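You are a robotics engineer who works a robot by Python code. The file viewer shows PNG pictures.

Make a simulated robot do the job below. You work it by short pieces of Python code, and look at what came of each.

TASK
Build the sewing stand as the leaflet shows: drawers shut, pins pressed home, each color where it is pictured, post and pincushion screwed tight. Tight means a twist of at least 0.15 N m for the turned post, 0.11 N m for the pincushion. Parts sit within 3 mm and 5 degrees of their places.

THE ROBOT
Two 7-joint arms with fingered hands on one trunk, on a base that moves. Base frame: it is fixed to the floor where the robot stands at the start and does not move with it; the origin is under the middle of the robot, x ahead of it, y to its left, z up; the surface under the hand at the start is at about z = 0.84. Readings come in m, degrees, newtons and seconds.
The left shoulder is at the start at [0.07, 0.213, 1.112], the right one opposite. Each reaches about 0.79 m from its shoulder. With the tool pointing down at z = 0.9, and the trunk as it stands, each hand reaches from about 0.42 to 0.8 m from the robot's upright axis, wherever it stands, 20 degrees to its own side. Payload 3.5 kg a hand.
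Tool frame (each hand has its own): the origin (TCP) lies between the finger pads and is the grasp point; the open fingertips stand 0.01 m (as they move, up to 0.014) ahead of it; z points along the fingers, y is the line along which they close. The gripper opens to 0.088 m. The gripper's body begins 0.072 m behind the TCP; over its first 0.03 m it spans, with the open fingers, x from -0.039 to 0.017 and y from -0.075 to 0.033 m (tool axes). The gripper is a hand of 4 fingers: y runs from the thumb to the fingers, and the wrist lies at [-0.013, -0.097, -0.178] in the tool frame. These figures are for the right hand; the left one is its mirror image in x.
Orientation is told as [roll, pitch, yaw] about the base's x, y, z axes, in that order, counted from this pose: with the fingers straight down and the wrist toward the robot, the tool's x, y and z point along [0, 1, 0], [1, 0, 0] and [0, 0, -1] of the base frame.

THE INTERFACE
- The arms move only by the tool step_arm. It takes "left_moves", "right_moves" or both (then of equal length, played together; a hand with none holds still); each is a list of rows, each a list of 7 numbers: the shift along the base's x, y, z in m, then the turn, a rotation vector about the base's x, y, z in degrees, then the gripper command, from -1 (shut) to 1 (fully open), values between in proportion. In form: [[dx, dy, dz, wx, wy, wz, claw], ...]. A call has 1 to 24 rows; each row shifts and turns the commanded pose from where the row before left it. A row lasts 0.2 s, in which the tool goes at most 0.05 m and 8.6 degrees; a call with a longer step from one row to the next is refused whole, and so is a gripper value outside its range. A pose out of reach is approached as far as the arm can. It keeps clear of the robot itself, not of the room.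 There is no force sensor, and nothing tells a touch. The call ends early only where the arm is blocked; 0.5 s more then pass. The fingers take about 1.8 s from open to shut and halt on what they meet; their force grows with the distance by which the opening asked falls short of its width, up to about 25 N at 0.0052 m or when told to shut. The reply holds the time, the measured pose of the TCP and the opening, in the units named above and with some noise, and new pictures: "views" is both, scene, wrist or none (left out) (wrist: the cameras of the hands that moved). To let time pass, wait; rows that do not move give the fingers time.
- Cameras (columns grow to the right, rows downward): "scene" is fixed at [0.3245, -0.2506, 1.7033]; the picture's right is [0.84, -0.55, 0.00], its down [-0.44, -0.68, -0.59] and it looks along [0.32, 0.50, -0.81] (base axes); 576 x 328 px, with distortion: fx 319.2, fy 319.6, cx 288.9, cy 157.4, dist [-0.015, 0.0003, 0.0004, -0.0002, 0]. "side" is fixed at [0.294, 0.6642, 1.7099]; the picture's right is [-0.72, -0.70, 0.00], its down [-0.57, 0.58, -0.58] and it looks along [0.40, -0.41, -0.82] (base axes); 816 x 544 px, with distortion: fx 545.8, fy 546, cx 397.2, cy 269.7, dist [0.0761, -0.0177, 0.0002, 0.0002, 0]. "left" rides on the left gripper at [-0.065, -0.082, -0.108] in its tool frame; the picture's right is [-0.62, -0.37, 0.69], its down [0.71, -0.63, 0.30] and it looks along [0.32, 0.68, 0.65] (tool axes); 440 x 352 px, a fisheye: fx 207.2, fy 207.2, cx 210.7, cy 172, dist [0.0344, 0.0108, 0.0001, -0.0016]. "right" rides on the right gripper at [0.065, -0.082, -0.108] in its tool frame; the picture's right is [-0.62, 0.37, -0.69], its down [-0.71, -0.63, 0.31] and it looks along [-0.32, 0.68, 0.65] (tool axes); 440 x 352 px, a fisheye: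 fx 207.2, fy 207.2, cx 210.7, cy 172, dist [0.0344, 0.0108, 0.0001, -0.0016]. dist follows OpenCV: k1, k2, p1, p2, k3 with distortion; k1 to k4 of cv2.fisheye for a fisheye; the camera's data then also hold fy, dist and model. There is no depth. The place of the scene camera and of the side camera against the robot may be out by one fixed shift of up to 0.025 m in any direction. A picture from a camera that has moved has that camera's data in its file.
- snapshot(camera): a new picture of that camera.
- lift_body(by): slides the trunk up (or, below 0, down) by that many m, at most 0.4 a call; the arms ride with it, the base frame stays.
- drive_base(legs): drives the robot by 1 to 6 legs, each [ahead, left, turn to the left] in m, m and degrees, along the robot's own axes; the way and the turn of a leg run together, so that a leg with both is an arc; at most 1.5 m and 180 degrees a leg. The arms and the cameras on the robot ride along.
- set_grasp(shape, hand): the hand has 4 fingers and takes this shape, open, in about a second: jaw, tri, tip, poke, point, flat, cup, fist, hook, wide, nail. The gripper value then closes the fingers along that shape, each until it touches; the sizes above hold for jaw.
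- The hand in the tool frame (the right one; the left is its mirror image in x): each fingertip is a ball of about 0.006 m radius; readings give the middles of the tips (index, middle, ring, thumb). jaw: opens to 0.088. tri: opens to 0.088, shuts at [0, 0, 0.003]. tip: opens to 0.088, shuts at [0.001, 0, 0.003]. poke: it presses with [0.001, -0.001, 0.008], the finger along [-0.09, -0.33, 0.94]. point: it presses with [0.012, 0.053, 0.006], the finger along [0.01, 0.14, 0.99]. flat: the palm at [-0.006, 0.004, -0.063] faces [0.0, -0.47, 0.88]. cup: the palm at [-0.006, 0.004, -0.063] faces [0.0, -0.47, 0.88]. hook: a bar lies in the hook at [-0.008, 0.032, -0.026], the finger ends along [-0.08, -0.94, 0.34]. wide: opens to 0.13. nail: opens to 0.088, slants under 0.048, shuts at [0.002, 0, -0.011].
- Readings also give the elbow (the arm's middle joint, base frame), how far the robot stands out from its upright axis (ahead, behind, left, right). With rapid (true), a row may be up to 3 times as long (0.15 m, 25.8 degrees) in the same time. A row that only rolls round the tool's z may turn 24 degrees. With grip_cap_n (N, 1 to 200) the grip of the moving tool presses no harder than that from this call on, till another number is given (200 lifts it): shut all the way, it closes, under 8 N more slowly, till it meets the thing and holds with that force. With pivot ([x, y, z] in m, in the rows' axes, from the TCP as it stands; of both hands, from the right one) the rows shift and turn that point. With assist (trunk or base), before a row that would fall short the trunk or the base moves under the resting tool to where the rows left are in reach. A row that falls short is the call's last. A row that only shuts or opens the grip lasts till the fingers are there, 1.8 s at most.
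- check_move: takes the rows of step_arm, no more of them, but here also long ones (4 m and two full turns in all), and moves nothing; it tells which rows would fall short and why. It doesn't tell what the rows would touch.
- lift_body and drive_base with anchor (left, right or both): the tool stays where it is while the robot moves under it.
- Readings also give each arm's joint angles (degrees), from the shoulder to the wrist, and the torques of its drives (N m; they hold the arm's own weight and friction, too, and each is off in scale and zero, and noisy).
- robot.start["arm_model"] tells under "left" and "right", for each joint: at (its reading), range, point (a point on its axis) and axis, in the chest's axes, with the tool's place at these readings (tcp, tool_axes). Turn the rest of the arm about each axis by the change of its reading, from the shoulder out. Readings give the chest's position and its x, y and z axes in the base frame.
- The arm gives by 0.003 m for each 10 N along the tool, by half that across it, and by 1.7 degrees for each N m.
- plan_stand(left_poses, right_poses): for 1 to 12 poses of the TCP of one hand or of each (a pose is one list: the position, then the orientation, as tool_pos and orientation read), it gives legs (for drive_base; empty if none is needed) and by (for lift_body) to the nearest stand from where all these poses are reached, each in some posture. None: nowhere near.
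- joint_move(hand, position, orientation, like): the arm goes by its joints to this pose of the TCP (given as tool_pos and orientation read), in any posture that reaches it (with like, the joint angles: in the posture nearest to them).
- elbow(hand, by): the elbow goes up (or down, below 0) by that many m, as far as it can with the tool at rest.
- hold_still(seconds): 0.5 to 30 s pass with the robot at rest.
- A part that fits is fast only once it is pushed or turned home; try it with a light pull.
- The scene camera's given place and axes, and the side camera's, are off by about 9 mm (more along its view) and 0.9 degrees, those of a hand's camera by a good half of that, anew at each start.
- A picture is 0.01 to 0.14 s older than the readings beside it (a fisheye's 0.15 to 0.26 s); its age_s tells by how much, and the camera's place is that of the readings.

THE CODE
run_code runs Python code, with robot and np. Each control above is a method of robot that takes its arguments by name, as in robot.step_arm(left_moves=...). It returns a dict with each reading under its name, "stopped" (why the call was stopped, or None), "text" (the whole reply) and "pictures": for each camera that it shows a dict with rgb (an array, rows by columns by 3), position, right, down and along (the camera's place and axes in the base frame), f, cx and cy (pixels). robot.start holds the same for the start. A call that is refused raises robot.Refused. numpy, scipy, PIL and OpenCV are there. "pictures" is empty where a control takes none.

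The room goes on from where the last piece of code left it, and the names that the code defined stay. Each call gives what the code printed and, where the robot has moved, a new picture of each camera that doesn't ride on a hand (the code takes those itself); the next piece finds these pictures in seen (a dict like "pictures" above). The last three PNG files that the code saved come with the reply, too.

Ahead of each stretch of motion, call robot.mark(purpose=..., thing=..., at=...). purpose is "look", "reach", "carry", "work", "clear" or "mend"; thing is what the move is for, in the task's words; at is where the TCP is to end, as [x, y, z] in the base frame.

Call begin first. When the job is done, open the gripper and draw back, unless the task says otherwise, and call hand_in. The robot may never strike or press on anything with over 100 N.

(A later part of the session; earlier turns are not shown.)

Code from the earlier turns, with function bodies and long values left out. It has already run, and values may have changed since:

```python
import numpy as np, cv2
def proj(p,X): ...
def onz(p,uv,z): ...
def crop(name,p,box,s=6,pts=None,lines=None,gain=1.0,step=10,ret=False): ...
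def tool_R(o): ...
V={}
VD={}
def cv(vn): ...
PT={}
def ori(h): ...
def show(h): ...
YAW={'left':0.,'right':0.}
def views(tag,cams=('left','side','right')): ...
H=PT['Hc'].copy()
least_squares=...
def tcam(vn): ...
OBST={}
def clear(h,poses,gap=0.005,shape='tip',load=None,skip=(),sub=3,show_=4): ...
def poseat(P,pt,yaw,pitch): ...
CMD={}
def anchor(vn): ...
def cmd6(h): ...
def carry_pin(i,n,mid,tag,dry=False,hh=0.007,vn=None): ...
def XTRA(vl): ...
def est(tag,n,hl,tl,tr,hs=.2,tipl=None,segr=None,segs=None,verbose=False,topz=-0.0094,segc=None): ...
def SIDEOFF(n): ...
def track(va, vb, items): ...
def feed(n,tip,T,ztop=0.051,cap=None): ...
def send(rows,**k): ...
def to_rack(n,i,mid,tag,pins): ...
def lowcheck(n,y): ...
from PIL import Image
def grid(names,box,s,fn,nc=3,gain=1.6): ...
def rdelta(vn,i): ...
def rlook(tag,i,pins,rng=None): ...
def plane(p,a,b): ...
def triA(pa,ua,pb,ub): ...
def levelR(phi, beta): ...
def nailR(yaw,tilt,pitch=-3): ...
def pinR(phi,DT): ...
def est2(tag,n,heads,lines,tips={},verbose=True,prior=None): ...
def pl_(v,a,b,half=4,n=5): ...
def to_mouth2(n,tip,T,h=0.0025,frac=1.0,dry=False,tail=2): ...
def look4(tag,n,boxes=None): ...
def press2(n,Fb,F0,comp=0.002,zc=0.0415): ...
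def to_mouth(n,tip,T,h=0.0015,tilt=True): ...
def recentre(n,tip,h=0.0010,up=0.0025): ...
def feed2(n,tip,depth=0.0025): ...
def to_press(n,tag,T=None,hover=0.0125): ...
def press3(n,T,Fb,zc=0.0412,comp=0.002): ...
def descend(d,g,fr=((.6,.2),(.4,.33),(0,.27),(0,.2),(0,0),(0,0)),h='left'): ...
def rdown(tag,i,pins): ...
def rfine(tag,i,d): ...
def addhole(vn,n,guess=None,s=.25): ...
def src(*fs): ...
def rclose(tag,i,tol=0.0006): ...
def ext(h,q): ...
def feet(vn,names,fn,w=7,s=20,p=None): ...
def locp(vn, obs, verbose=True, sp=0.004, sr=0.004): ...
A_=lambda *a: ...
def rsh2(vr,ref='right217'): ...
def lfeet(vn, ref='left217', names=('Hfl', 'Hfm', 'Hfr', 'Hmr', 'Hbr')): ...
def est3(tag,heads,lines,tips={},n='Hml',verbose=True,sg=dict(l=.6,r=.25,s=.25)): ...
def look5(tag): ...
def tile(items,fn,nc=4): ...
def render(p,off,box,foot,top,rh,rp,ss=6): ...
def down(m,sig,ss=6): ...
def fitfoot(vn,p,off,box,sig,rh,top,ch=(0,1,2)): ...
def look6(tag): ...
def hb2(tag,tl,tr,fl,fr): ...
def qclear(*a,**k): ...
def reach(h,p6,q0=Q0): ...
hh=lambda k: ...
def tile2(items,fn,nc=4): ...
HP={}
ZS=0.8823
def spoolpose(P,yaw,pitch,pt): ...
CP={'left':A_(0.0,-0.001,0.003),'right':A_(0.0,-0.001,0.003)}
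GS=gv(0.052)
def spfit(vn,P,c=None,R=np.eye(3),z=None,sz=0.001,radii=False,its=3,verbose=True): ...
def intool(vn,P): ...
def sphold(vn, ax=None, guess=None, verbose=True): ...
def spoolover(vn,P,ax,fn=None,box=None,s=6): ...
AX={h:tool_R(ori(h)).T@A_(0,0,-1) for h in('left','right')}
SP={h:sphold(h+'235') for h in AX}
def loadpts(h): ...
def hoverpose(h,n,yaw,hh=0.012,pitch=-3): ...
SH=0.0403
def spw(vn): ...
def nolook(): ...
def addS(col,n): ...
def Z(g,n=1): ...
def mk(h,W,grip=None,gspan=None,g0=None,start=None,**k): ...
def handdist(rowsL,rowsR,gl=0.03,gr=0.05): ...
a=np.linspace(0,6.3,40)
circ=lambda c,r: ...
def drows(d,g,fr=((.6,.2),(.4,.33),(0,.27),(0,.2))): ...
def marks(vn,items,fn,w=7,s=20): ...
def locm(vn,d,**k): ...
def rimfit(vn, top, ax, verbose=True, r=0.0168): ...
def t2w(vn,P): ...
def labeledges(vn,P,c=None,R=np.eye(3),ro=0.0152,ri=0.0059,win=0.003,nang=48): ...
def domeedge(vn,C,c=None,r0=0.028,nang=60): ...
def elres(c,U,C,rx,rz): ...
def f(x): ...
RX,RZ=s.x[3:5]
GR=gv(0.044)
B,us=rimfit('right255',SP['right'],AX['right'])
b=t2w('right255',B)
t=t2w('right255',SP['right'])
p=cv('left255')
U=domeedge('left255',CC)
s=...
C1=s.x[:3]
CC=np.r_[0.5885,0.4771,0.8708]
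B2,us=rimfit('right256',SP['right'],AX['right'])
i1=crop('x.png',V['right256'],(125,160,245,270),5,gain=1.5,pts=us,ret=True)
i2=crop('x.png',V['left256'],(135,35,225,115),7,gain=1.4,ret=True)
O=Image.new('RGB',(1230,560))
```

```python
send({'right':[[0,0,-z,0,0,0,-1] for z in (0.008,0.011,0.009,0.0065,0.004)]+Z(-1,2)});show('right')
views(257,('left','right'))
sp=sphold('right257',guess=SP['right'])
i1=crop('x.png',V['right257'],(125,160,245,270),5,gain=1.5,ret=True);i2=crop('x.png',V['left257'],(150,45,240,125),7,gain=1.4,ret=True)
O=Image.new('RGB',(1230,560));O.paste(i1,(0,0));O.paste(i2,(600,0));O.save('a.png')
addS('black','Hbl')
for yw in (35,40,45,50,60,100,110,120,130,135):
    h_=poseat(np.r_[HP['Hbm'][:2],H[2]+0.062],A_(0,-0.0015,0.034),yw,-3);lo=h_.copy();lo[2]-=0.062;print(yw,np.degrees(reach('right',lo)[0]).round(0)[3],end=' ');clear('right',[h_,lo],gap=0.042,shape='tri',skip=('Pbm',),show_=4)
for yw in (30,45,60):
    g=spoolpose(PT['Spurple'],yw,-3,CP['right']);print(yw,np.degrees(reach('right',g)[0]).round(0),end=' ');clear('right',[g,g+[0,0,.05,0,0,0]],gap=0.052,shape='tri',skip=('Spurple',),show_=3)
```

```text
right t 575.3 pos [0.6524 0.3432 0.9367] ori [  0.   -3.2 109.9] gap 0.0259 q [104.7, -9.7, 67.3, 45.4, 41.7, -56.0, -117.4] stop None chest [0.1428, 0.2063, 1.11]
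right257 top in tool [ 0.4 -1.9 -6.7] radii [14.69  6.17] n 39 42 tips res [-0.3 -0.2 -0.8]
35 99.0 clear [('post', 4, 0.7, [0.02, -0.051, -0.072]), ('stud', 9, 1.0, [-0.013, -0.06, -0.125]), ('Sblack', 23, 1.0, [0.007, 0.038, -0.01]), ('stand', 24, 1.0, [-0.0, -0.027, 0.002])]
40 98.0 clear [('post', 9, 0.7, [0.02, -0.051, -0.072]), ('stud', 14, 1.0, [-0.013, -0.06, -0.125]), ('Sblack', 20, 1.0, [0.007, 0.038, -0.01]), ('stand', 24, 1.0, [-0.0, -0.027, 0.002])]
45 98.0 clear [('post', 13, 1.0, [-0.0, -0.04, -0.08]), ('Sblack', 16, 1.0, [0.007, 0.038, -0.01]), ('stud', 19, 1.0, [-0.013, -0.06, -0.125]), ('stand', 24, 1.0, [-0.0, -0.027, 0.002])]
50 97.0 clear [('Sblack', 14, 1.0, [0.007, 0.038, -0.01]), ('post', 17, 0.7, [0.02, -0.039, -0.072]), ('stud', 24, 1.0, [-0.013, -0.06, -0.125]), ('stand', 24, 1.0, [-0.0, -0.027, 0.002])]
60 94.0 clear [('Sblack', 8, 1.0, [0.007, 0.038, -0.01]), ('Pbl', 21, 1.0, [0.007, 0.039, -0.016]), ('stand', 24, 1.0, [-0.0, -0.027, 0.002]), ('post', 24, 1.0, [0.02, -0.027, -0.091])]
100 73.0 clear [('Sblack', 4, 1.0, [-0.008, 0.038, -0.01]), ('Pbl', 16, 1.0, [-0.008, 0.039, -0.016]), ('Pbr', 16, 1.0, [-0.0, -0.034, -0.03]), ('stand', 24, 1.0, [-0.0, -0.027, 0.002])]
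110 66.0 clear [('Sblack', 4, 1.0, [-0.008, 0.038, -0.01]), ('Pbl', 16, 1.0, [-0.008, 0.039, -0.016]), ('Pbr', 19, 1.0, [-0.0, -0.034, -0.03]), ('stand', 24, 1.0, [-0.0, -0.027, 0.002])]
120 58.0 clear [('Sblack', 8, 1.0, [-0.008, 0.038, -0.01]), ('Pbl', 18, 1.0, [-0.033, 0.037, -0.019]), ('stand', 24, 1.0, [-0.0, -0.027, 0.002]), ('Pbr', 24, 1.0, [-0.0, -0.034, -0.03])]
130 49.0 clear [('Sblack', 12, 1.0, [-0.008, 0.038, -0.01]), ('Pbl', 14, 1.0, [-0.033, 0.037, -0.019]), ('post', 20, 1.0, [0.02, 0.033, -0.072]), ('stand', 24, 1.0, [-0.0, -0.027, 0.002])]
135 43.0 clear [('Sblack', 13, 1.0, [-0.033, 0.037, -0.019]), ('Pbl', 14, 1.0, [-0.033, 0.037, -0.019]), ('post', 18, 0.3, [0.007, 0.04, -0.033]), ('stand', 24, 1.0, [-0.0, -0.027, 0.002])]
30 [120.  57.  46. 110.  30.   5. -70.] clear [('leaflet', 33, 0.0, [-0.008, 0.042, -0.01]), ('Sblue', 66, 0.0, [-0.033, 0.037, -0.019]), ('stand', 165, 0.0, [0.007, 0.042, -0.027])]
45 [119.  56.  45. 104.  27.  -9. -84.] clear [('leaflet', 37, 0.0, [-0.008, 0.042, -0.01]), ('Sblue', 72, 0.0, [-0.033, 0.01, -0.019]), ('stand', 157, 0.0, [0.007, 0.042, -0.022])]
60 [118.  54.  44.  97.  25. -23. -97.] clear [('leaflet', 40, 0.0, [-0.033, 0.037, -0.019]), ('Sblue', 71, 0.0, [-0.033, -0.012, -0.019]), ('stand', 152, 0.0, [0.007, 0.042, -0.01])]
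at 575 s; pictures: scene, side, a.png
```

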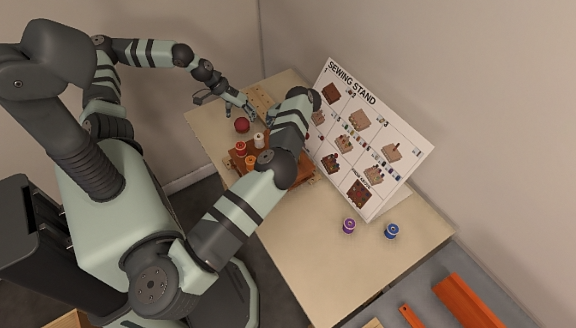

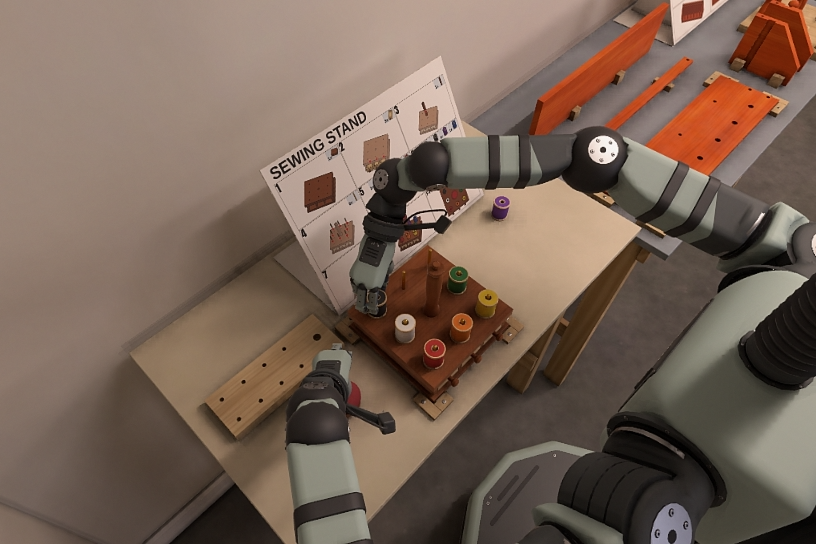

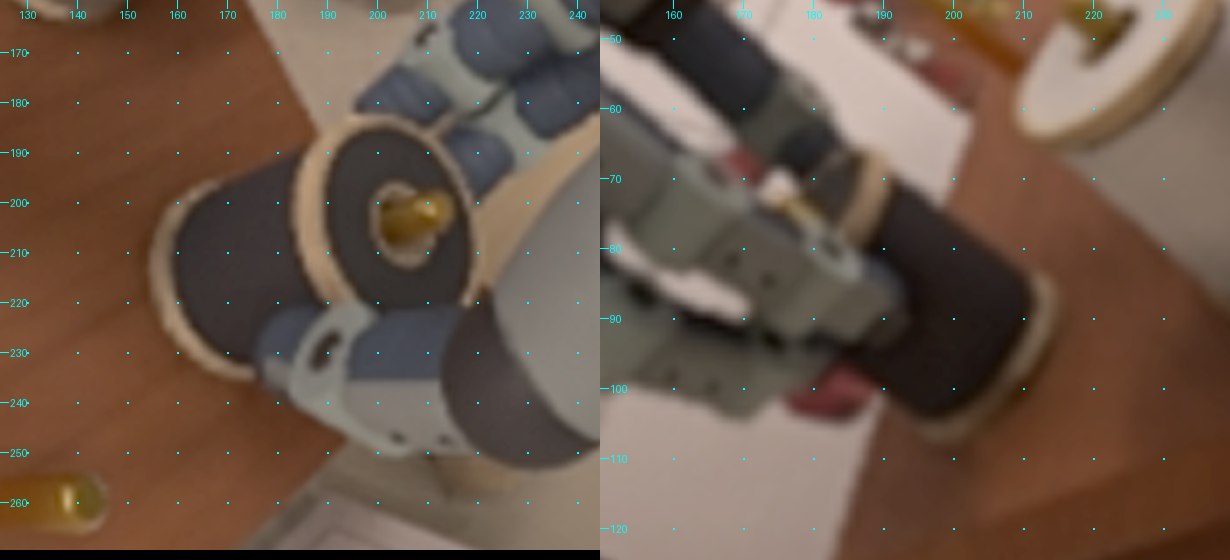

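```python
c=cmd6('right');up=c.copy();up[2]=0.985
hp=spoolpose(PT['Spurple'],52,-3,CP['right']);hp[2]+=0.03
rR,pR=mk('right',[up,[0.665,0.27,0.992,0,-3,105],[0.665,0.15,0.988,0,-3,85],[0.663,-0.015,0.945,0,-3,55],hp],grip=GS,gspan=(2,4),g0=GR,rad=[0.012,0.04,0.06,0.03])
o=clear('right',pR,gap=0.046,shape='tri',skip=('Sblack','Pbl'),show_=6);print(len(rR))
assert o[0][1][0]>0.009
robot.mark(purpose='clear',thing='black spool',at=[float(v) for v in up[:3]])
send({'right':Z(GR,2)});show('right')
robot.mark(purpose='reach',thing='purple spool',at=[float(v) for v in hp[:3]])
send({'right':rR+Z(GS,2)});YAW['right']=52;show('right')
views(258,('right','left'))
Image.fromarray(V['right258']['rgb']).resize((1100,880),Image.LANCZOS).save('a.png')
Pp,ob=spfit('right258',PT['Spurple'],z=ZS,sz=0.001);print((intool('right258',Pp)*1000).round(1))
p=cv('right258');crop('c.png',V['right258'],(130,170,220,260),8,lines=[proj(p,circ(Pp,.0166)),proj(p,circ(Pp-[0,0,SH],.0166))],pts=[o[0] for o in ob][::3])
```

```text
clear [('Spurple', 14, 14.0, [-0.0, -0.029, 0.002]), ('Pbm', 21, 0.0, [-0.0, -0.035, -0.03]), ('stand', 24, 0.0, [-0.0, -0.029, 0.002]), ('Pbr', 28, 6.7, [0.007, 0.029, 0.003]), ('post', 29, 0.0, [0.069, -0.09, -0.116]), ('stud', 33, 0.0, [0.069, -0.09, -0.116])]
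14
right t 576.9 pos [0.6532 0.3424 0.9371] ori [  0.   -3.3 109.9] gap 0.044 q [104.6, -9.7, 67.4, 45.5, 41.7, -55.9, -117.4] stop None chest [0.1431, 0.2063, 1.11]
right t 581.0 pos [ 0.6622 -0.025   0.9059] ori [ 0.2 -2.8 52.2] gap 0.053 q [105.2, 60.8, 74.5, 99.9, 46.8, -14.3, -96.3] stop None chest [0.143, 0.204, 1.1066]
right258 top [ 0.6633 -0.0251  0.8837] radii [14.7  6.2] n 48 48 rms 0.12
[-2.4 -1.5 21. ]
at 581 s; pictures: scene, side, a.png, c.png
```

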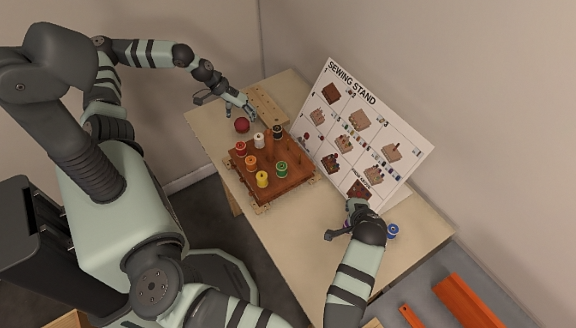

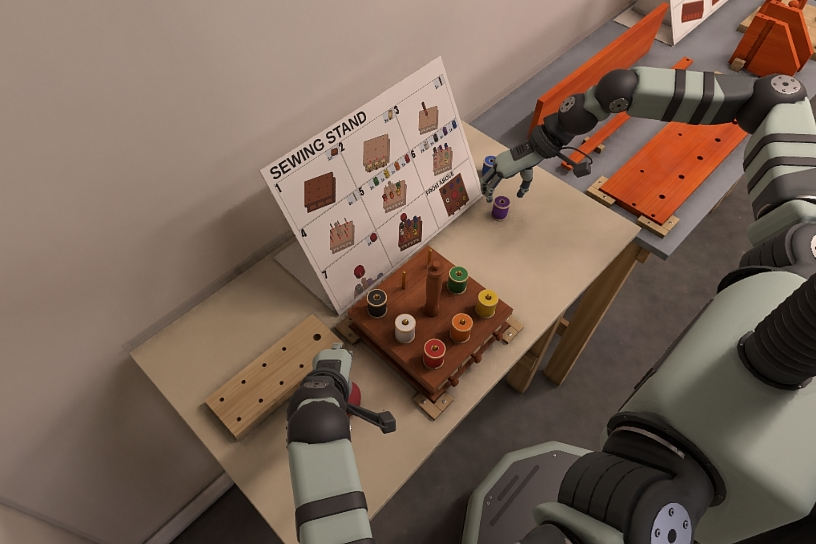

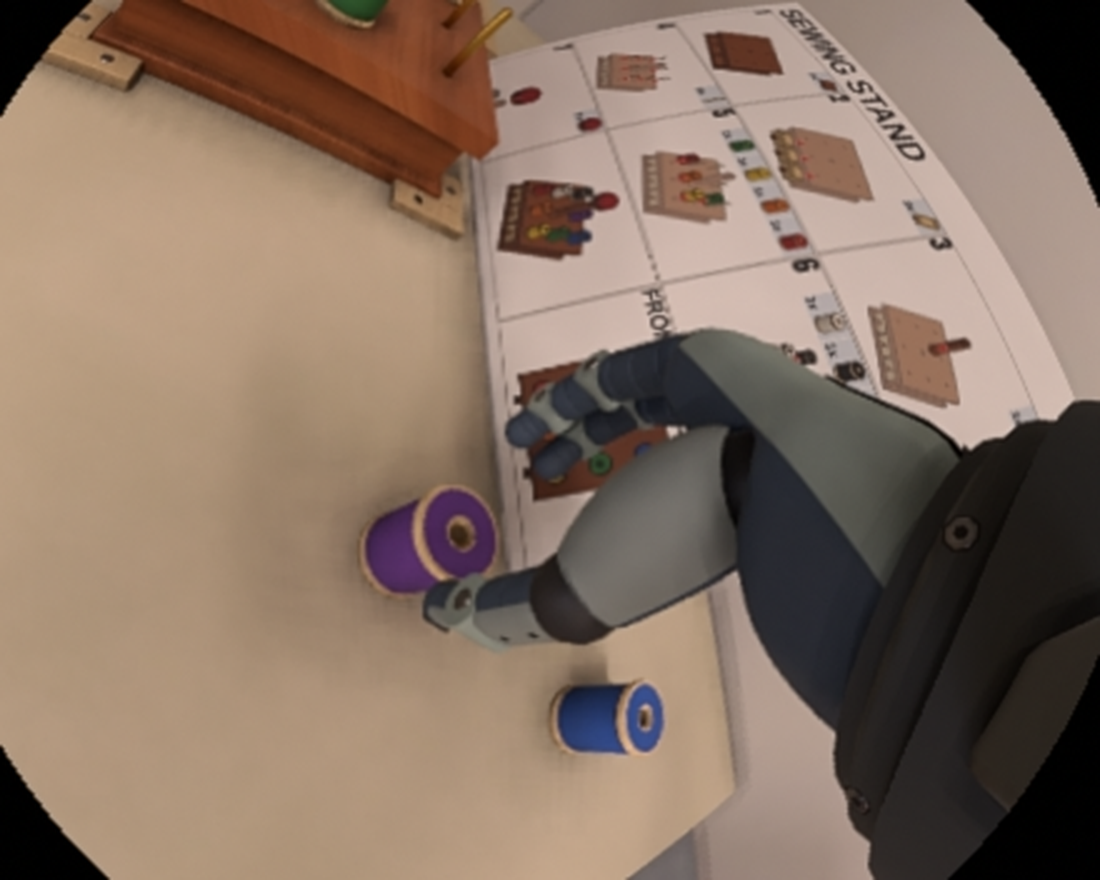

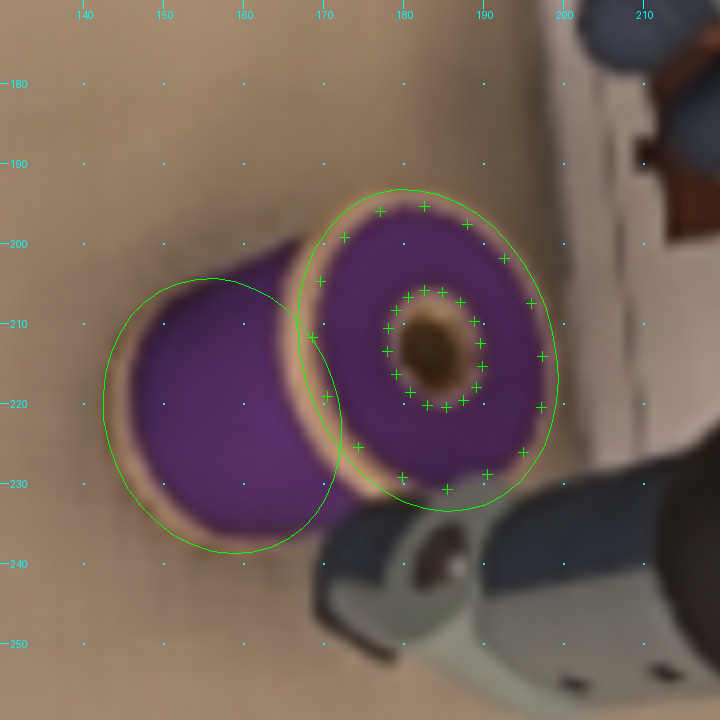

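```python
def pickdown(h,vn,P,yaw,col,tag):
    cm0=CMD[h];anchor(vn);g=spoolpose(P,yaw,-3,CP[h]);d=g[:3]-cmd6(h)[:3];print((d*1000).round(1));CMD[h]=cm0
    robot.mark(purpose='reach',thing=col+' spool',at=[float(v) for v in g[:3]])
    send({h:drows(d,GS)+Z(GS,2)});show(h)
    views(tag,(h,));v2=h+str(tag)
    P2,ob=spfit(v2,P,sz=0.001);t=intool(v2,P2);print('in tool',(t*1000).round(1))
    if abs(t[0])>0.003 or abs(t[1]+0.001)>0.004: print('NOT closing');return False
    send({h:Z(-1,3)},grip_cap_n=5);show(h)
    views(tag+1,(h,));v3=h+str(tag+1)
    AX[h]=tool_R(ori(h)).T@A_(0,0,-1);SP[h]=sphold(v3,guess=t);spoolover(v3,SP[h],AX[h]).save('c.png');return True
Pbl_,_=spfit('right258',PT['Sblue'],z=ZS,sz=0.0005);print(Pbl_-PT['Sblue'])
if pickdown('right','right258',Pp,52,'purple',259):
    OBST.pop('Spurple')
    c=cmd6('right');upR=c.copy();upR[2]=0.975;upR[1]+=0.012
    hR=hoverpose('right','Hbm',50)
    rR,pR=mk('right',[upR,[0.668,0.14,1.006,0,-3,50],[0.665,0.24,1.004,0,-3,50],hR],rad=[0.04,0.05,0.03])
    clear('right',pR,gap=0.03,shape='tri',load=loadpts('right'),show_=6)
    print(len(rR),robot.check_move(right_moves=rR+[[0,0,-0.032,0,0,0,-1]]*2)['text'][:100])
```

```text
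right258 top [ 0.7575 -0.1043  0.8804] radii [14.7   6.74] n 48 48 rms 0.24
[ 0.0026  0.0011 -0.0019]
[  2.1  -1.2 -28. ]
right t 582.2 pos [ 0.6665 -0.0261  0.8783] ori [ 0.2 -2.8 52.2] gap 0.053 q [102.0, 60.1, 72.7, 98.4, 42.9, -13.2, -98.1] stop None chest [0.1429, 0.204, 1.1066]
right259 top [ 0.6635 -0.0254  0.8858] radii [14.7   6.19] n 48 48 rms 0.14
in tool [ 0.9 -3.  -6.8]
right t 584.4 pos [ 0.6665 -0.0262  0.8786] ori [ 0.2 -2.8 52.2] gap 0.0267 q [102.1, 60.1, 72.8, 98.4, 42.9, -13.1, -98.1] stop None chest [0.1428, 0.2039, 1.1066]
right260 top in tool [-0.3 -1.6 -5. ] radii [14.91  6.1 ] n 41 48 tips res [ 0.   0.4 -0.4]
clear [('Pbm', 12, 11.3, [0.012, -0.003, 0.032]), ('Pbr', 16, 9.7, [-0.0, -0.016, 0.032]), ('post', 23, 12.0, [-0.0, -0.031, -0.045]), ('stud', 28, 12.0, [-0.0, -0.031, -0.045]), ('leaflet', 37, 0.0, [-0.033, 0.037, -0.019]), ('Sblack', 40, 12.0, [0.008, 0.005, 0.032])]
12 every row is in reach
right fingertips at the last pose, as now bent (base frame): [[0.66, 0.294, 0.
at 584 s; pictures: scene, side, c.png
```

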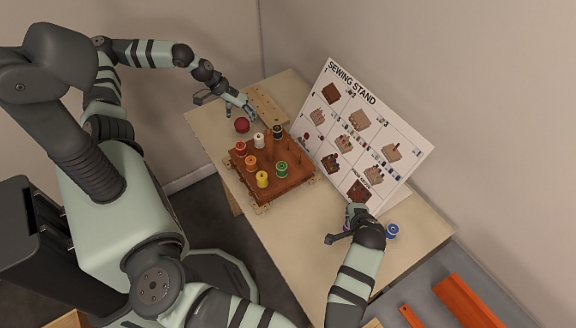

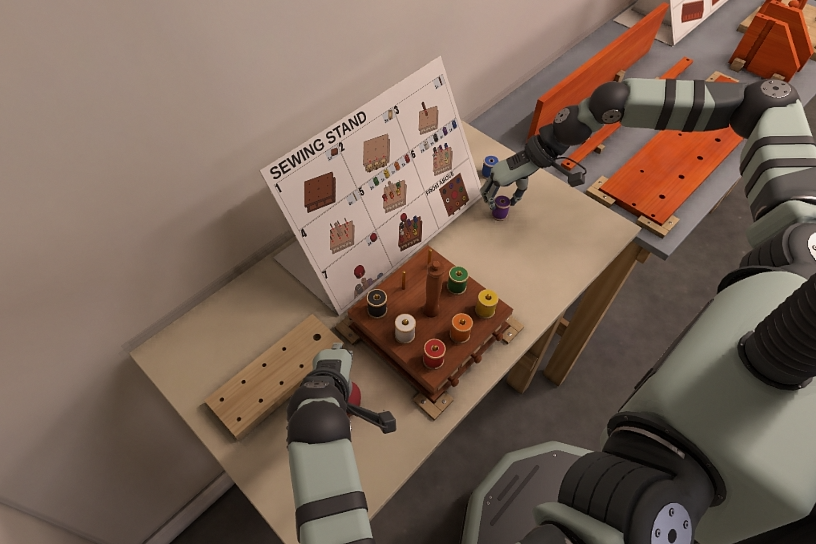

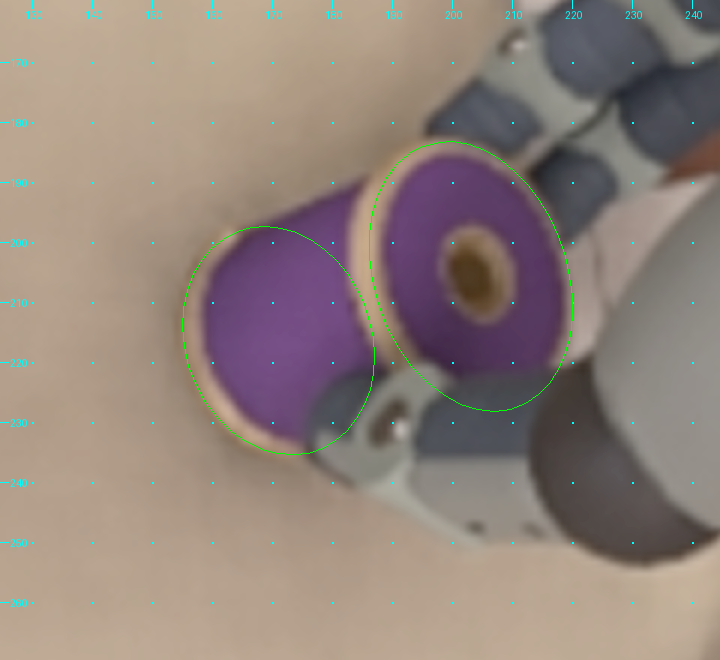

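```python
robot.mark(purpose='carry',thing='purple spool to its pin',at=[float(v) for v in hR[:3]])
send({'right':rR+Z(-1,2)});YAW['right']=50;show('right')
views(261)
Image.fromarray(V['right261']['rgb']).resize((1100,880),Image.LANCZOS).save('b.png')
marks('right261',['Hbm','Hbr','^Hbr','^Hbl','^Hml','^Hmr','Cbr','Cbl'],'a.png')
sp=sphold('right261',guess=SP['right']);B,us=rimfit('right261',SP['right'],AX['right'])
crop('c.png',V['right261'],(125,160,245,270),7,gain=1.5,pts=us,lines=[proj(tcam('right261'),SP['right']+AX['right']*z+0.0166*np.c_[np.cos(a),np.sin(a),0*a]) for z in (0,SH)])
```

```text
right t 588.1 pos [0.6523 0.2764 0.9993] ori [ 0.2 -2.8 50.4] gap 0.026 q [112.9, 15.1, 83.8, 92.3, 53.6, -1.7, -56.6] stop None chest [0.1421, 0.2056, 1.1091]
right261 top in tool [-0.2 -1.5 -5.1] radii [14.98  6.25] n 41 48 tips res [ 0.9  0.3 -0.3]
right261 bottom shift [ 0.1 -0.5 -0. ] n 26 med 0.26
at 588 s; pictures: scene, side, b.png, a.png, c.png
```

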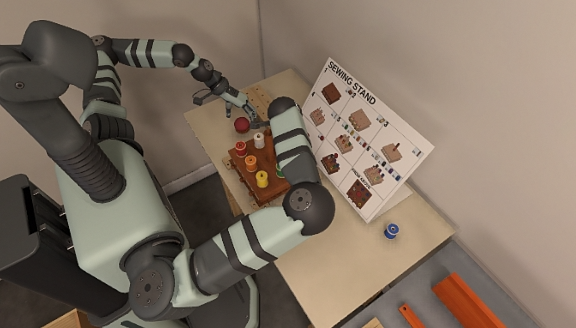

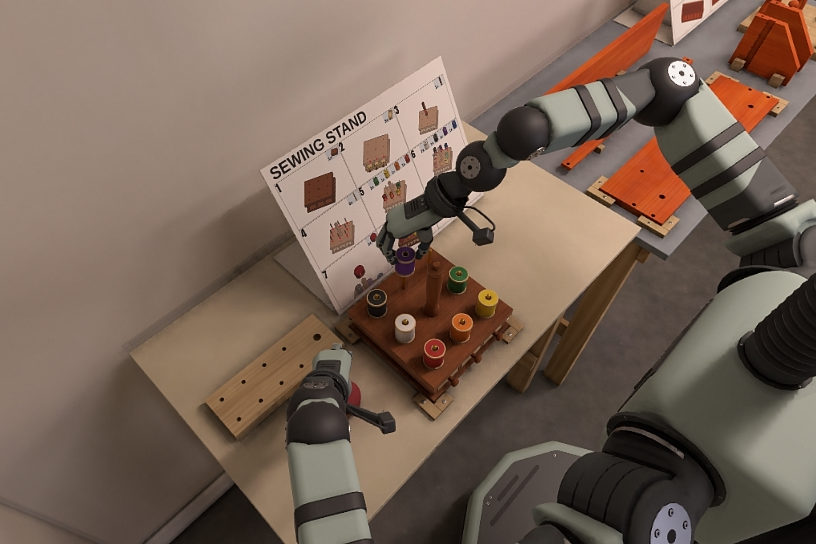

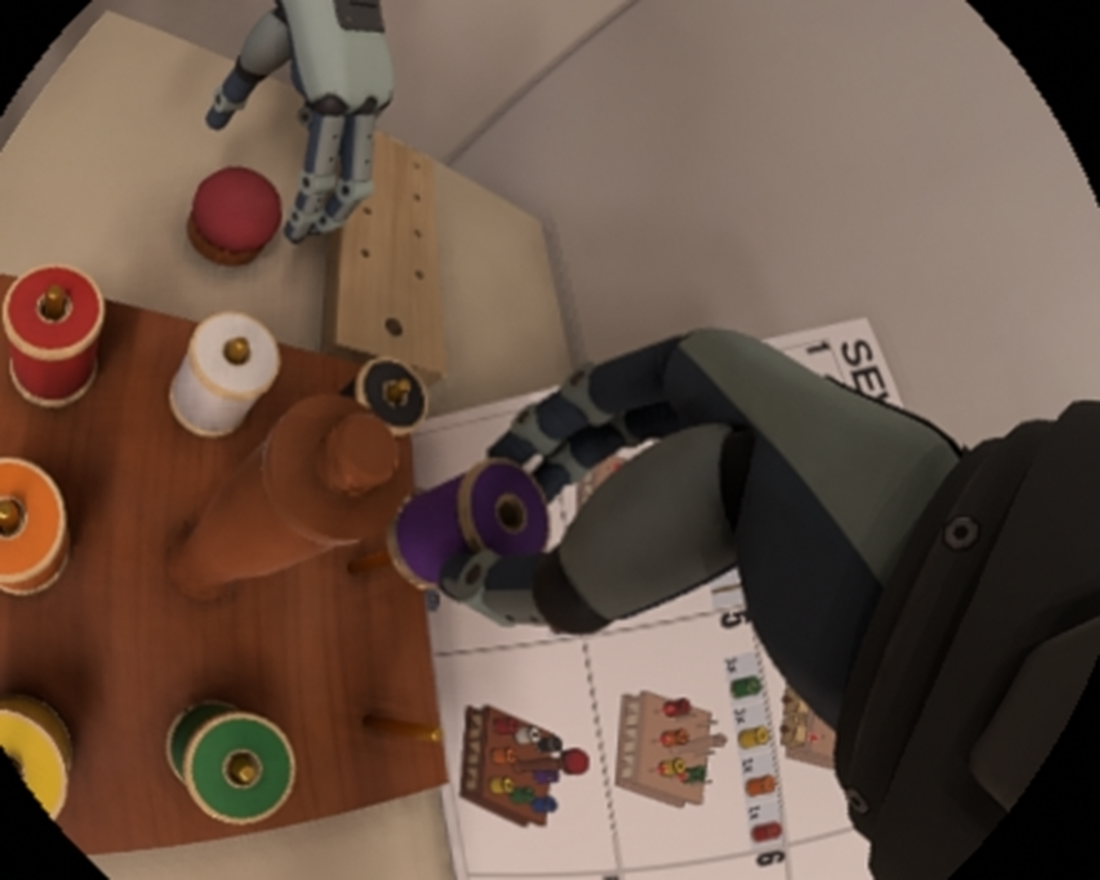

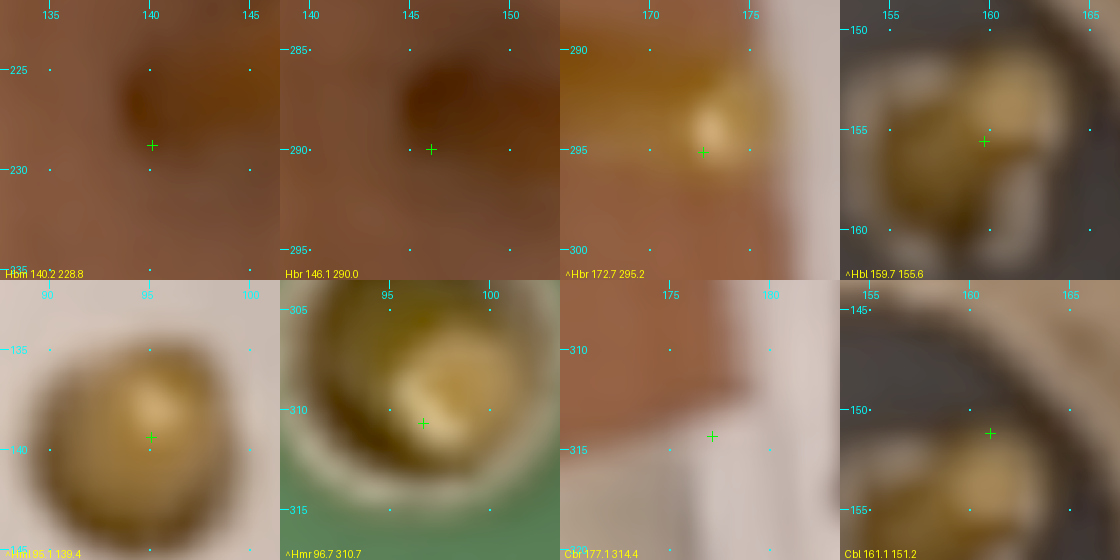

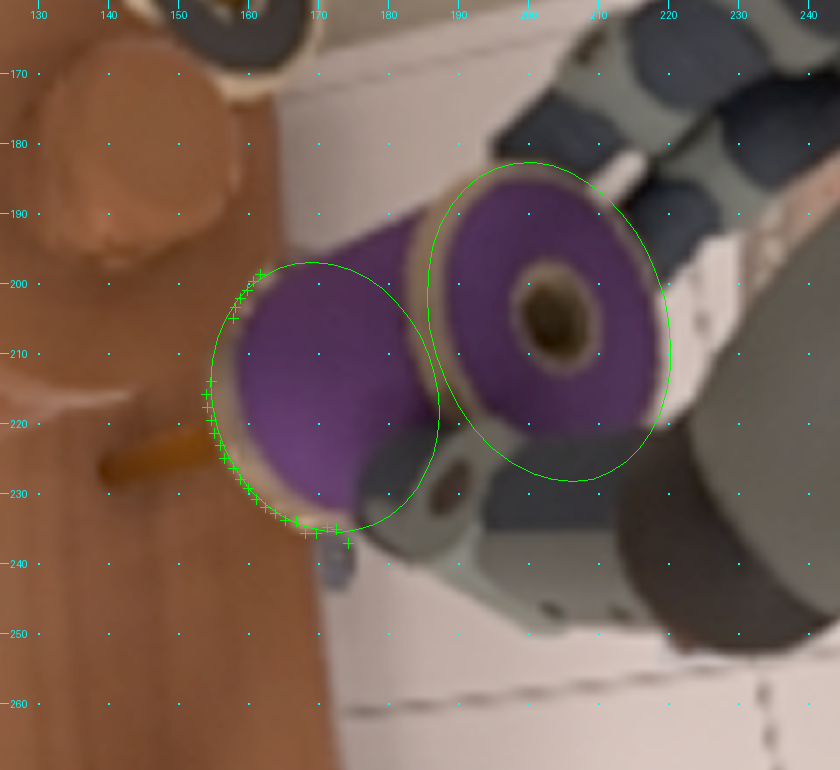

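```python
locm('right261',{'Hbm':(140.7,226.6),'Hbr':(147.3,288.0),'^Hbr':(173.4,293.7),'^Hbl':(161.0,153.6),'^Hml':(95.5,137.5),'^Hmr':(98.2,309.0),'Cbr':(179.2,312.6)})
b=t2w('right261',B);t=t2w('right261',SP['right']);print('bottom-head',((b-HP['Hbm'])*1000).round(1))
marks('left261',['^Hbm','^Hbl','Hbr','Cbl'],'b.png')
VD['left261']=VD['left255'];p=cv('left261');crop('a.png',V['left261'],(135,0,225,80),9,gain=1.4,lines=[proj(p,circ(t,.0166)),proj(p,circ(b,.0166)),proj(p,np.array([t,b])),proj(p,np.array([PT['Hbm'],HP['Hbm']]))])
c=cv('right261');print(c['position'],np.linalg.norm(c['position'][:2]-H[:2]))
```

```text
right261 [-0.9  1.7  0.1] [-0.21 -0.02  0.24] res [[0.4, 0.3], [-0.0, 0.3], [0.7, -0.7], [-0.5, -0.3], [0.4, -0.4], [-0.2, -0.2], [-0.7, 0.0]] vis-read [-1.5  0.4 -1.8]
bottom-head [-2.1 -0.  13.3]
[0.547  0.245  1.1049] 0.04812935313234033
at 588 s; pictures: b.png, a.png
```

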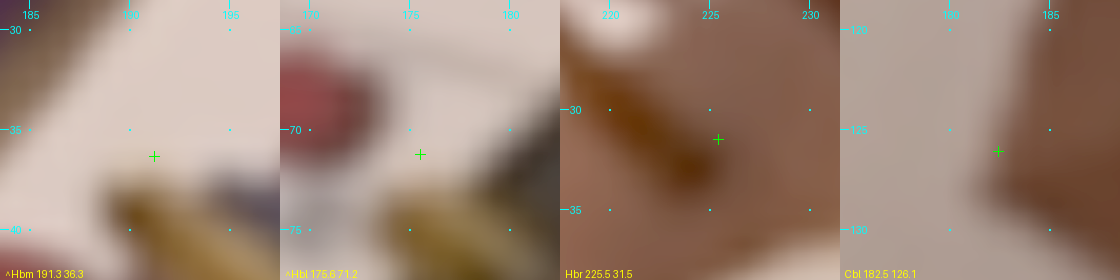

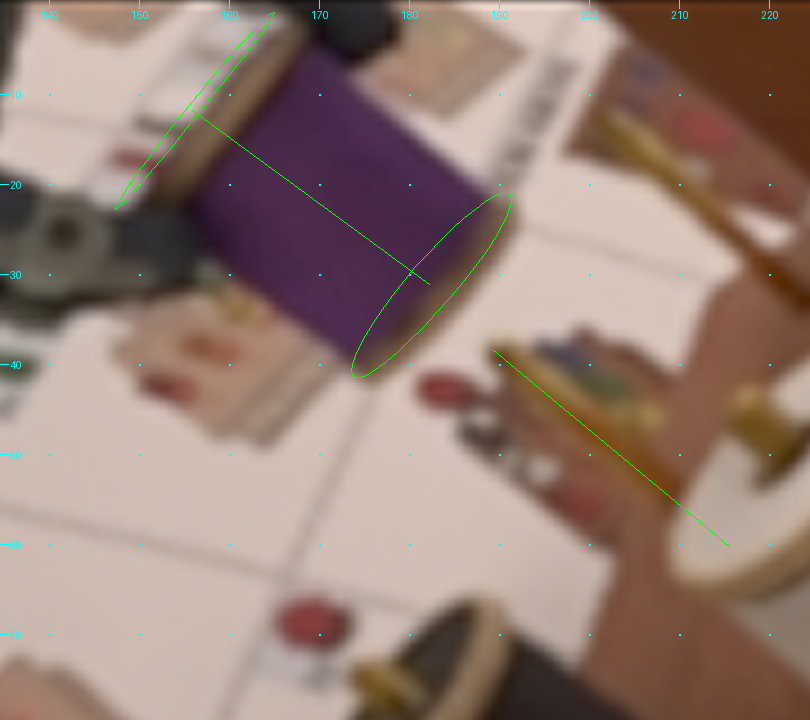

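```python
anchor('right261')
robot.mark(purpose='carry',thing='purple spool onto its pin',at=[0.654,0.2764,0.937])
send({'right':[[0.0011,0,-0.004,0,0,0,-1],[0.0006,0,-0.005,0,0,0,-1]]+[[0,0,-z,0,0,0,-1] for z in(0.005,0.005,0.005)]+Z(-1,2)});show('right')
views(262,('left','right'))
sp=sphold('right262',guess=SP['right']);B2,us=rimfit('right262',SP['right'],AX['right'])
i1=crop('x.png',V['right262'],(125,160,245,270),5,gain=1.5,pts=us,ret=True);i2=crop('x.png',V['left262'],(145,0,235,80),7,gain=1.4,ret=True)
O=Image.new('RGB',(1230,560));O.paste(i1,(0,0));O.paste(i2,(600,0));O.save('a.png')
```

```text
right t 589.5 pos [0.6542 0.2753 0.9742] ori [ 0.2 -2.8 50.4] gap 0.026 q [110.1, 15.4, 82.9, 92.8, 52.1, 0.8, -57.9] stop None chest [0.1418, 0.2058, 1.1071]
right262 top in tool [-0.1 -1.4 -5.2] radii [14.9   6.02] n 41 48 tips res [ 0.7  0.3 -0.2]
right262 bottom shift [ 0.9 -0.2 -0. ] n 31 med 0.34
at 590 s; pictures: scene, side, a.png
```

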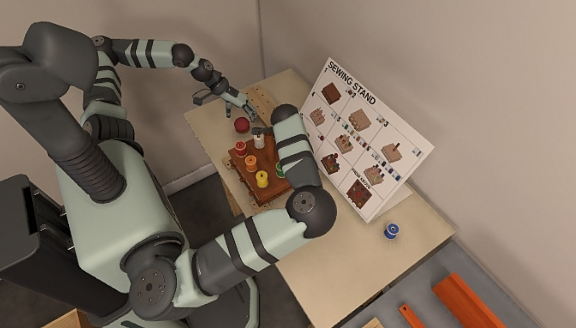

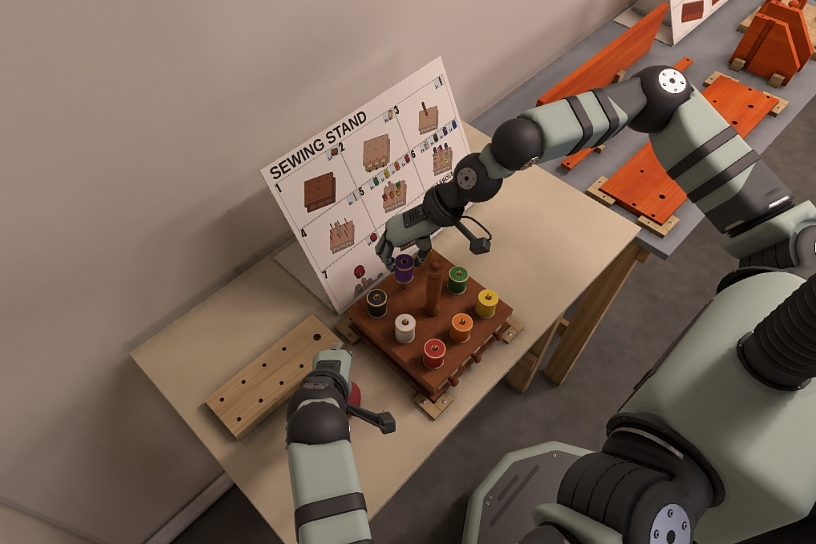

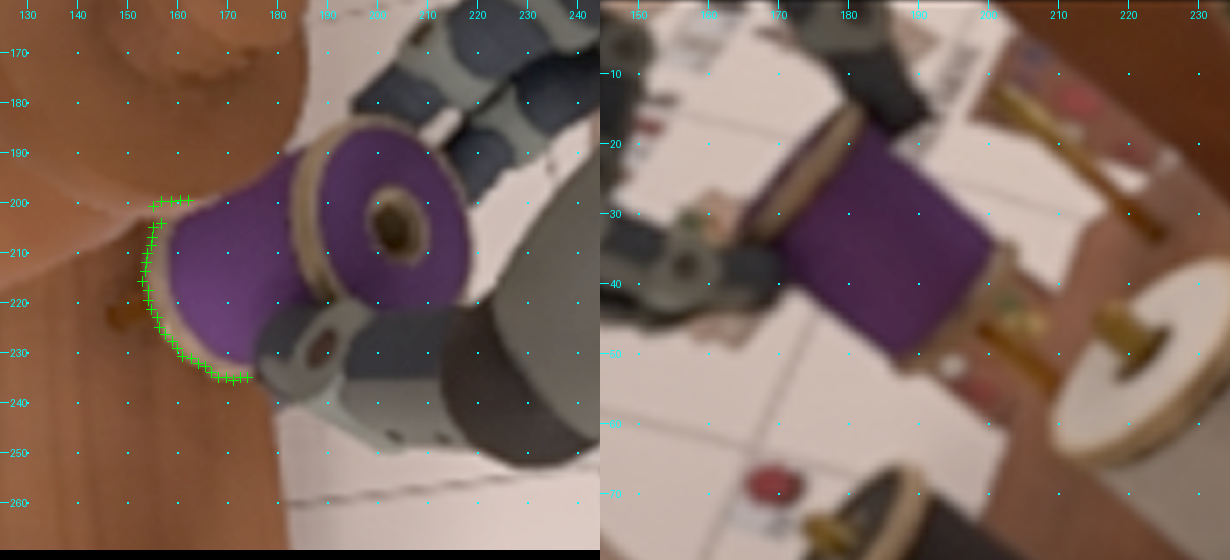

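```python
send({'right':[[0,0.0004,-0.008,0,0,0,-1]]+[[0,0,-z,0,0,0,-1] for z in (0.0105,0.008,0.006,0.0038)]+Z(-1,2)});show('right')
views(263,('left','right','side'))
sp=sphold('right263',guess=SP['right'])
i1=crop('x.png',V['right263'],(125,160,245,270),5,gain=1.5,ret=True);i2=crop('x.png',V['side263'],(360,220,510,350),4,gain=1.2,ret=True)
O=Image.new('RGB',(1230,560));O.paste(i1,(0,0));O.paste(i2,(600,0));O.save('a.png')
addS('purple','Hbm')
for yw in (20,25,30,35,40,45,50):
    h_=poseat(np.r_[HP['Hbr'][:2],H[2]+0.062],A_(0,-0.0015,0.034),yw,-3);lo=h_.copy();lo[2]-=0.062;print(yw,np.degrees(reach('right',lo)[0]).round(0)[3],end=' ');clear('right',[h_,lo],gap=0.042,shape='tri',skip=('Pbr',),show_=4)
for yw in (0,10,20,30,40):
    g=spoolpose(PT['Sblue'],yw,-3,CP['right']);print(yw,np.degrees(reach('right',g)[0]).round(0),end=' ');clear('right',[g,g+[0,0,.08,0,0,0]],gap=0.052,shape='tri',skip=('Sblue',),show_=2)
```

```text
right t 591.0 pos [0.656  0.2767 0.9382] ori [ 0.2 -2.8 50.4] gap 0.026 q [106.6, 15.4, 80.1, 93.7, 48.5, 4.5, -59.0] stop None chest [0.1418, 0.2058, 1.1071]
right263 top in tool [ 0.4 -1.3 -5.3] radii [14.76  6.28] n 41 34 tips res [ 0.4  0.5 -0.1]
20 108.0 clear [('Sgreen', 9, 1.0, [-0.0, -0.035, -0.014]), ('Pmr', 19, 1.0, [-0.0, -0.034, -0.03]), ('stand', 24, 1.0, [-0.0, -0.027, 0.002]), ('post', 30, 1.0, [0.069, -0.09, -0.116])]
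25 108.0 clear [('Sgreen', 11, 1.0, [-0.0, -0.035, -0.014]), ('Pmr', 21, 1.0, [-0.0, -0.034, -0.03]), ('stand', 24, 1.0, [-0.0, -0.027, 0.002]), ('Spurple', 29, 1.0, [0.007, 0.035, -0.007])]
30 108.0 clear [('Sgreen', 13, 1.0, [-0.0, -0.035, -0.014]), ('Pmr', 23, 1.0, [-0.0, -0.034, -0.03]), ('stand', 24, 1.0, [-0.0, -0.027, 0.002]), ('Spurple', 26, 1.0, [0.007, 0.035, -0.007])]
35 107.0 clear [('Sgreen', 16, 1.0, [-0.0, -0.035, -0.014]), ('Spurple', 22, 1.0, [0.007, 0.038, -0.01]), ('stand', 24, 1.0, [-0.0, -0.027, 0.002]), ('Pmr', 26, 1.0, [-0.0, -0.034, -0.03])]
40 107.0 clear [('Sgreen', 19, 1.0, [-0.0, -0.035, -0.022]), ('Spurple', 19, 1.0, [0.007, 0.038, -0.01]), ('stand', 24, 1.0, [-0.0, -0.027, 0.002]), ('Pmr', 29, 1.0, [-0.0, -0.034, -0.03])]
45 106.0 clear [('Spurple', 16, 1.0, [0.007, 0.038, -0.01]), ('Sgreen', 22, 1.0, [-0.0, -0.035, -0.022]), ('stand', 24, 1.0, [-0.0, -0.027, 0.002]), ('Pbm', 28, 1.0, [0.007, 0.039, -0.016])]
50 104.0 clear [('Spurple', 13, 1.0, [0.007, 0.038, -0.01]), ('stand', 24, 1.0, [-0.0, -0.027, 0.002]), ('Sgreen', 25, 1.0, [-0.0, -0.035, -0.022]), ('Pbm', 26, 1.0, [0.007, 0.039, -0.016])]
0 [115.  47.  46.  88.  35.   9. -49.] clear [('leaflet', 38, 0.0, [0.02, 0.033, -0.072]), ('wall', 125, 0.0, [0.007, 0.042, -0.01])]
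10 [115.  49.  46.  86.  31.   1. -60.] clear [('leaflet', 34, 0.0, [0.02, 0.033, -0.072]), ('wall', 124, 0.0, [-0.008, 0.042, -0.01])]
20 [114.  49.  46.  83.  27.  -7. -70.] clear [('leaflet', 29, 0.7, [0.007, 0.042, -0.033]), ('wall', 125, 0.0, [-0.008, 0.042, -0.01])]
30 [113.  49.  46.  78.  24. -17. -79.] clear [('leaflet', 23, 0.7, [0.007, 0.042, -0.022]), ('wall', 126, 0.0, [-0.008, 0.042, -0.01])]
40 [111.  47.  45.  72.  22. -27. -87.] clear [('leaflet', 18, 0.3, [0.007, 0.042, -0.033]), ('wall', 126, 0.0, [-0.033, 0.037, -0.019])]
at 591 s; pictures: scene, side, a.png
```

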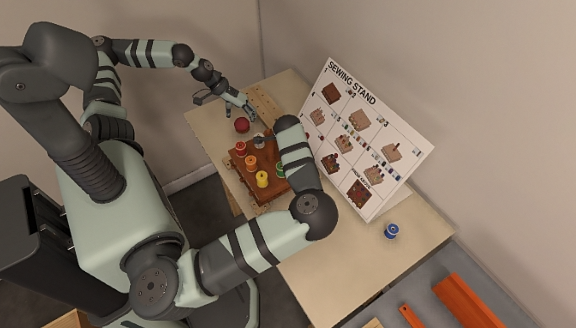

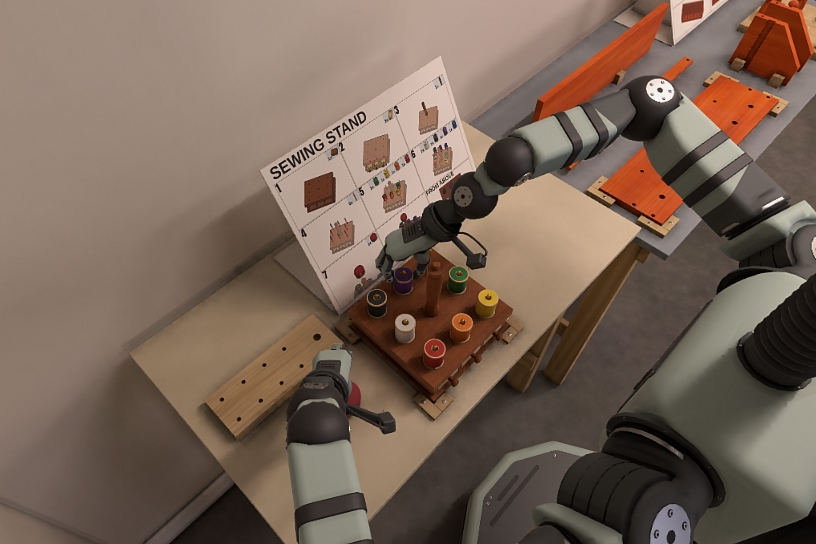

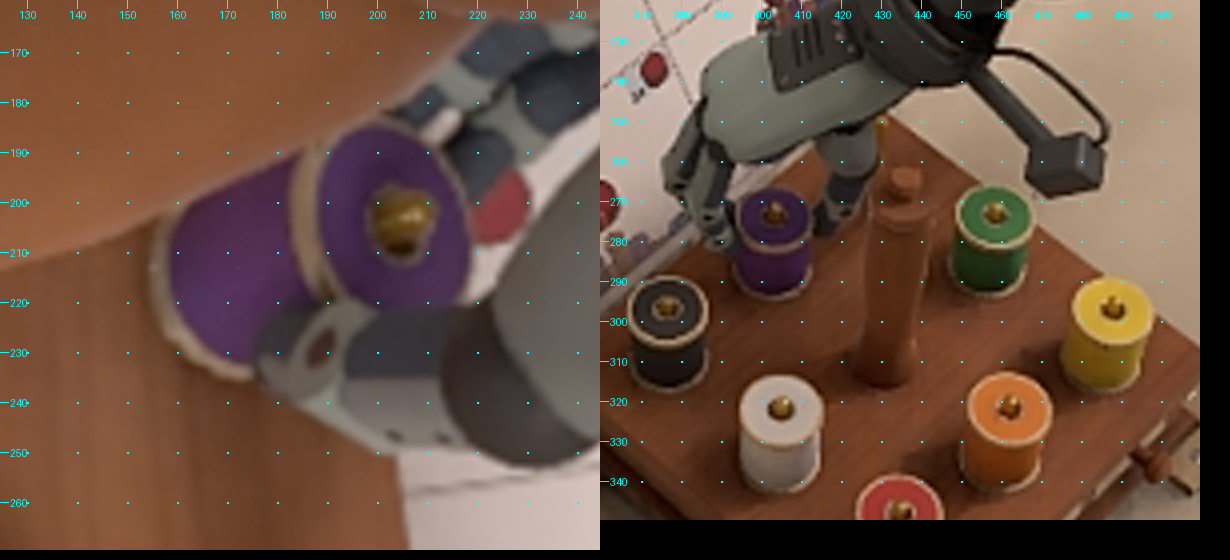

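```python
c=cmd6('right');up=c.copy();up[2]=0.985
hb=spoolpose(PT['Sblue'],20,-3,CP['right']);hb[2]+=0.03
rR,pR=mk('right',[up,[0.664,0.19,0.992,0,-3,48],[0.685,-0.06,0.975,0,-3,28],[0.75,-0.107,0.94,0,-3,20],hb],grip=GS,gspan=(2,3.5),g0=GR,rad=[0.012,0.04,0.06,0.025])
o=clear('right',pR,gap=0.046,shape='tri',skip=('Spurple','Pbm'),show_=6);print(len(rR));clear('right',pR[6:],gap=0.052,shape='tri')
assert o[0][1][0]>0.009
robot.mark(purpose='clear',thing='purple spool',at=[float(v) for v in up[:3]])
send({'right':Z(GR,2)});show('right')
robot.mark(purpose='reach',thing='blue spool',at=[float(v) for v in hb[:3]])
send({'right':rR+Z(GS,2)});YAW['right']=20;show('right')
views(264,('right','left'))
Image.fromarray(V['right264']['rgb']).resize((1100,880),Image.LANCZOS).save('a.png')
Pp,ob=spfit('right264',PT['Sblue'],z=ZS,sz=0.001);print((intool('right264',Pp)*1000).round(1))
p=cv('right264');crop('c.png',V['right264'],(130,170,220,260),8,lines=[proj(p,circ(Pp,.0166)),proj(p,circ(Pp-[0,0,SH],.0166))],pts=[o[0] for o in ob][::3])
```

```text
clear [('Sblack', 12, 0.0, [0.007, 0.04, -0.01]), ('Sblue', 14, 15.0, [-0.0, -0.029, 0.002]), ('post', 16, 0.0, [-0.0, -0.04, -0.08]), ('stud', 23, 0.0, [-0.013, -0.06, -0.125]), ('Pbl', 23, 0.0, [0.007, 0.04, -0.016]), ('leaflet', 26, 12.7, [0.007, 0.04, -0.01])]
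15
clear [('Sblue', 16, 9.0, [-0.0, -0.032, 0.002]), ('leaflet', 24, 6.7, [0.007, 0.042, -0.01]), ('Pbr', 61, 0.0, [0.007, 0.032, 0.003]), ('stand', 81, 0.0, [0.007, 0.032, 0.003])]
right t 592.6 pos [0.6559 0.2766 0.9384] ori [ 0.2 -2.8 50.4] gap 0.0441 q [106.6, 15.4, 80.1, 93.7, 48.5, 4.4, -59.0] stop None chest [0.1418, 0.2058, 1.1071]
right t 596.8 pos [ 0.759  -0.1044  0.9055] ori [-0.1 -3.  20.2] gap 0.0529 q [103.6, 53.9, 73.5, 80.0, 45.9, -3.3, -80.6] stop None chest [0.1425, 0.2039, 1.1073]
right264 top [ 0.7551 -0.1021  0.8862] radii [14.7  6.2] n 48 48 rms 0.1
[ 2.1 -3.6 20. ]
at 597 s; pictures: scene, side, a.png, c.png
```

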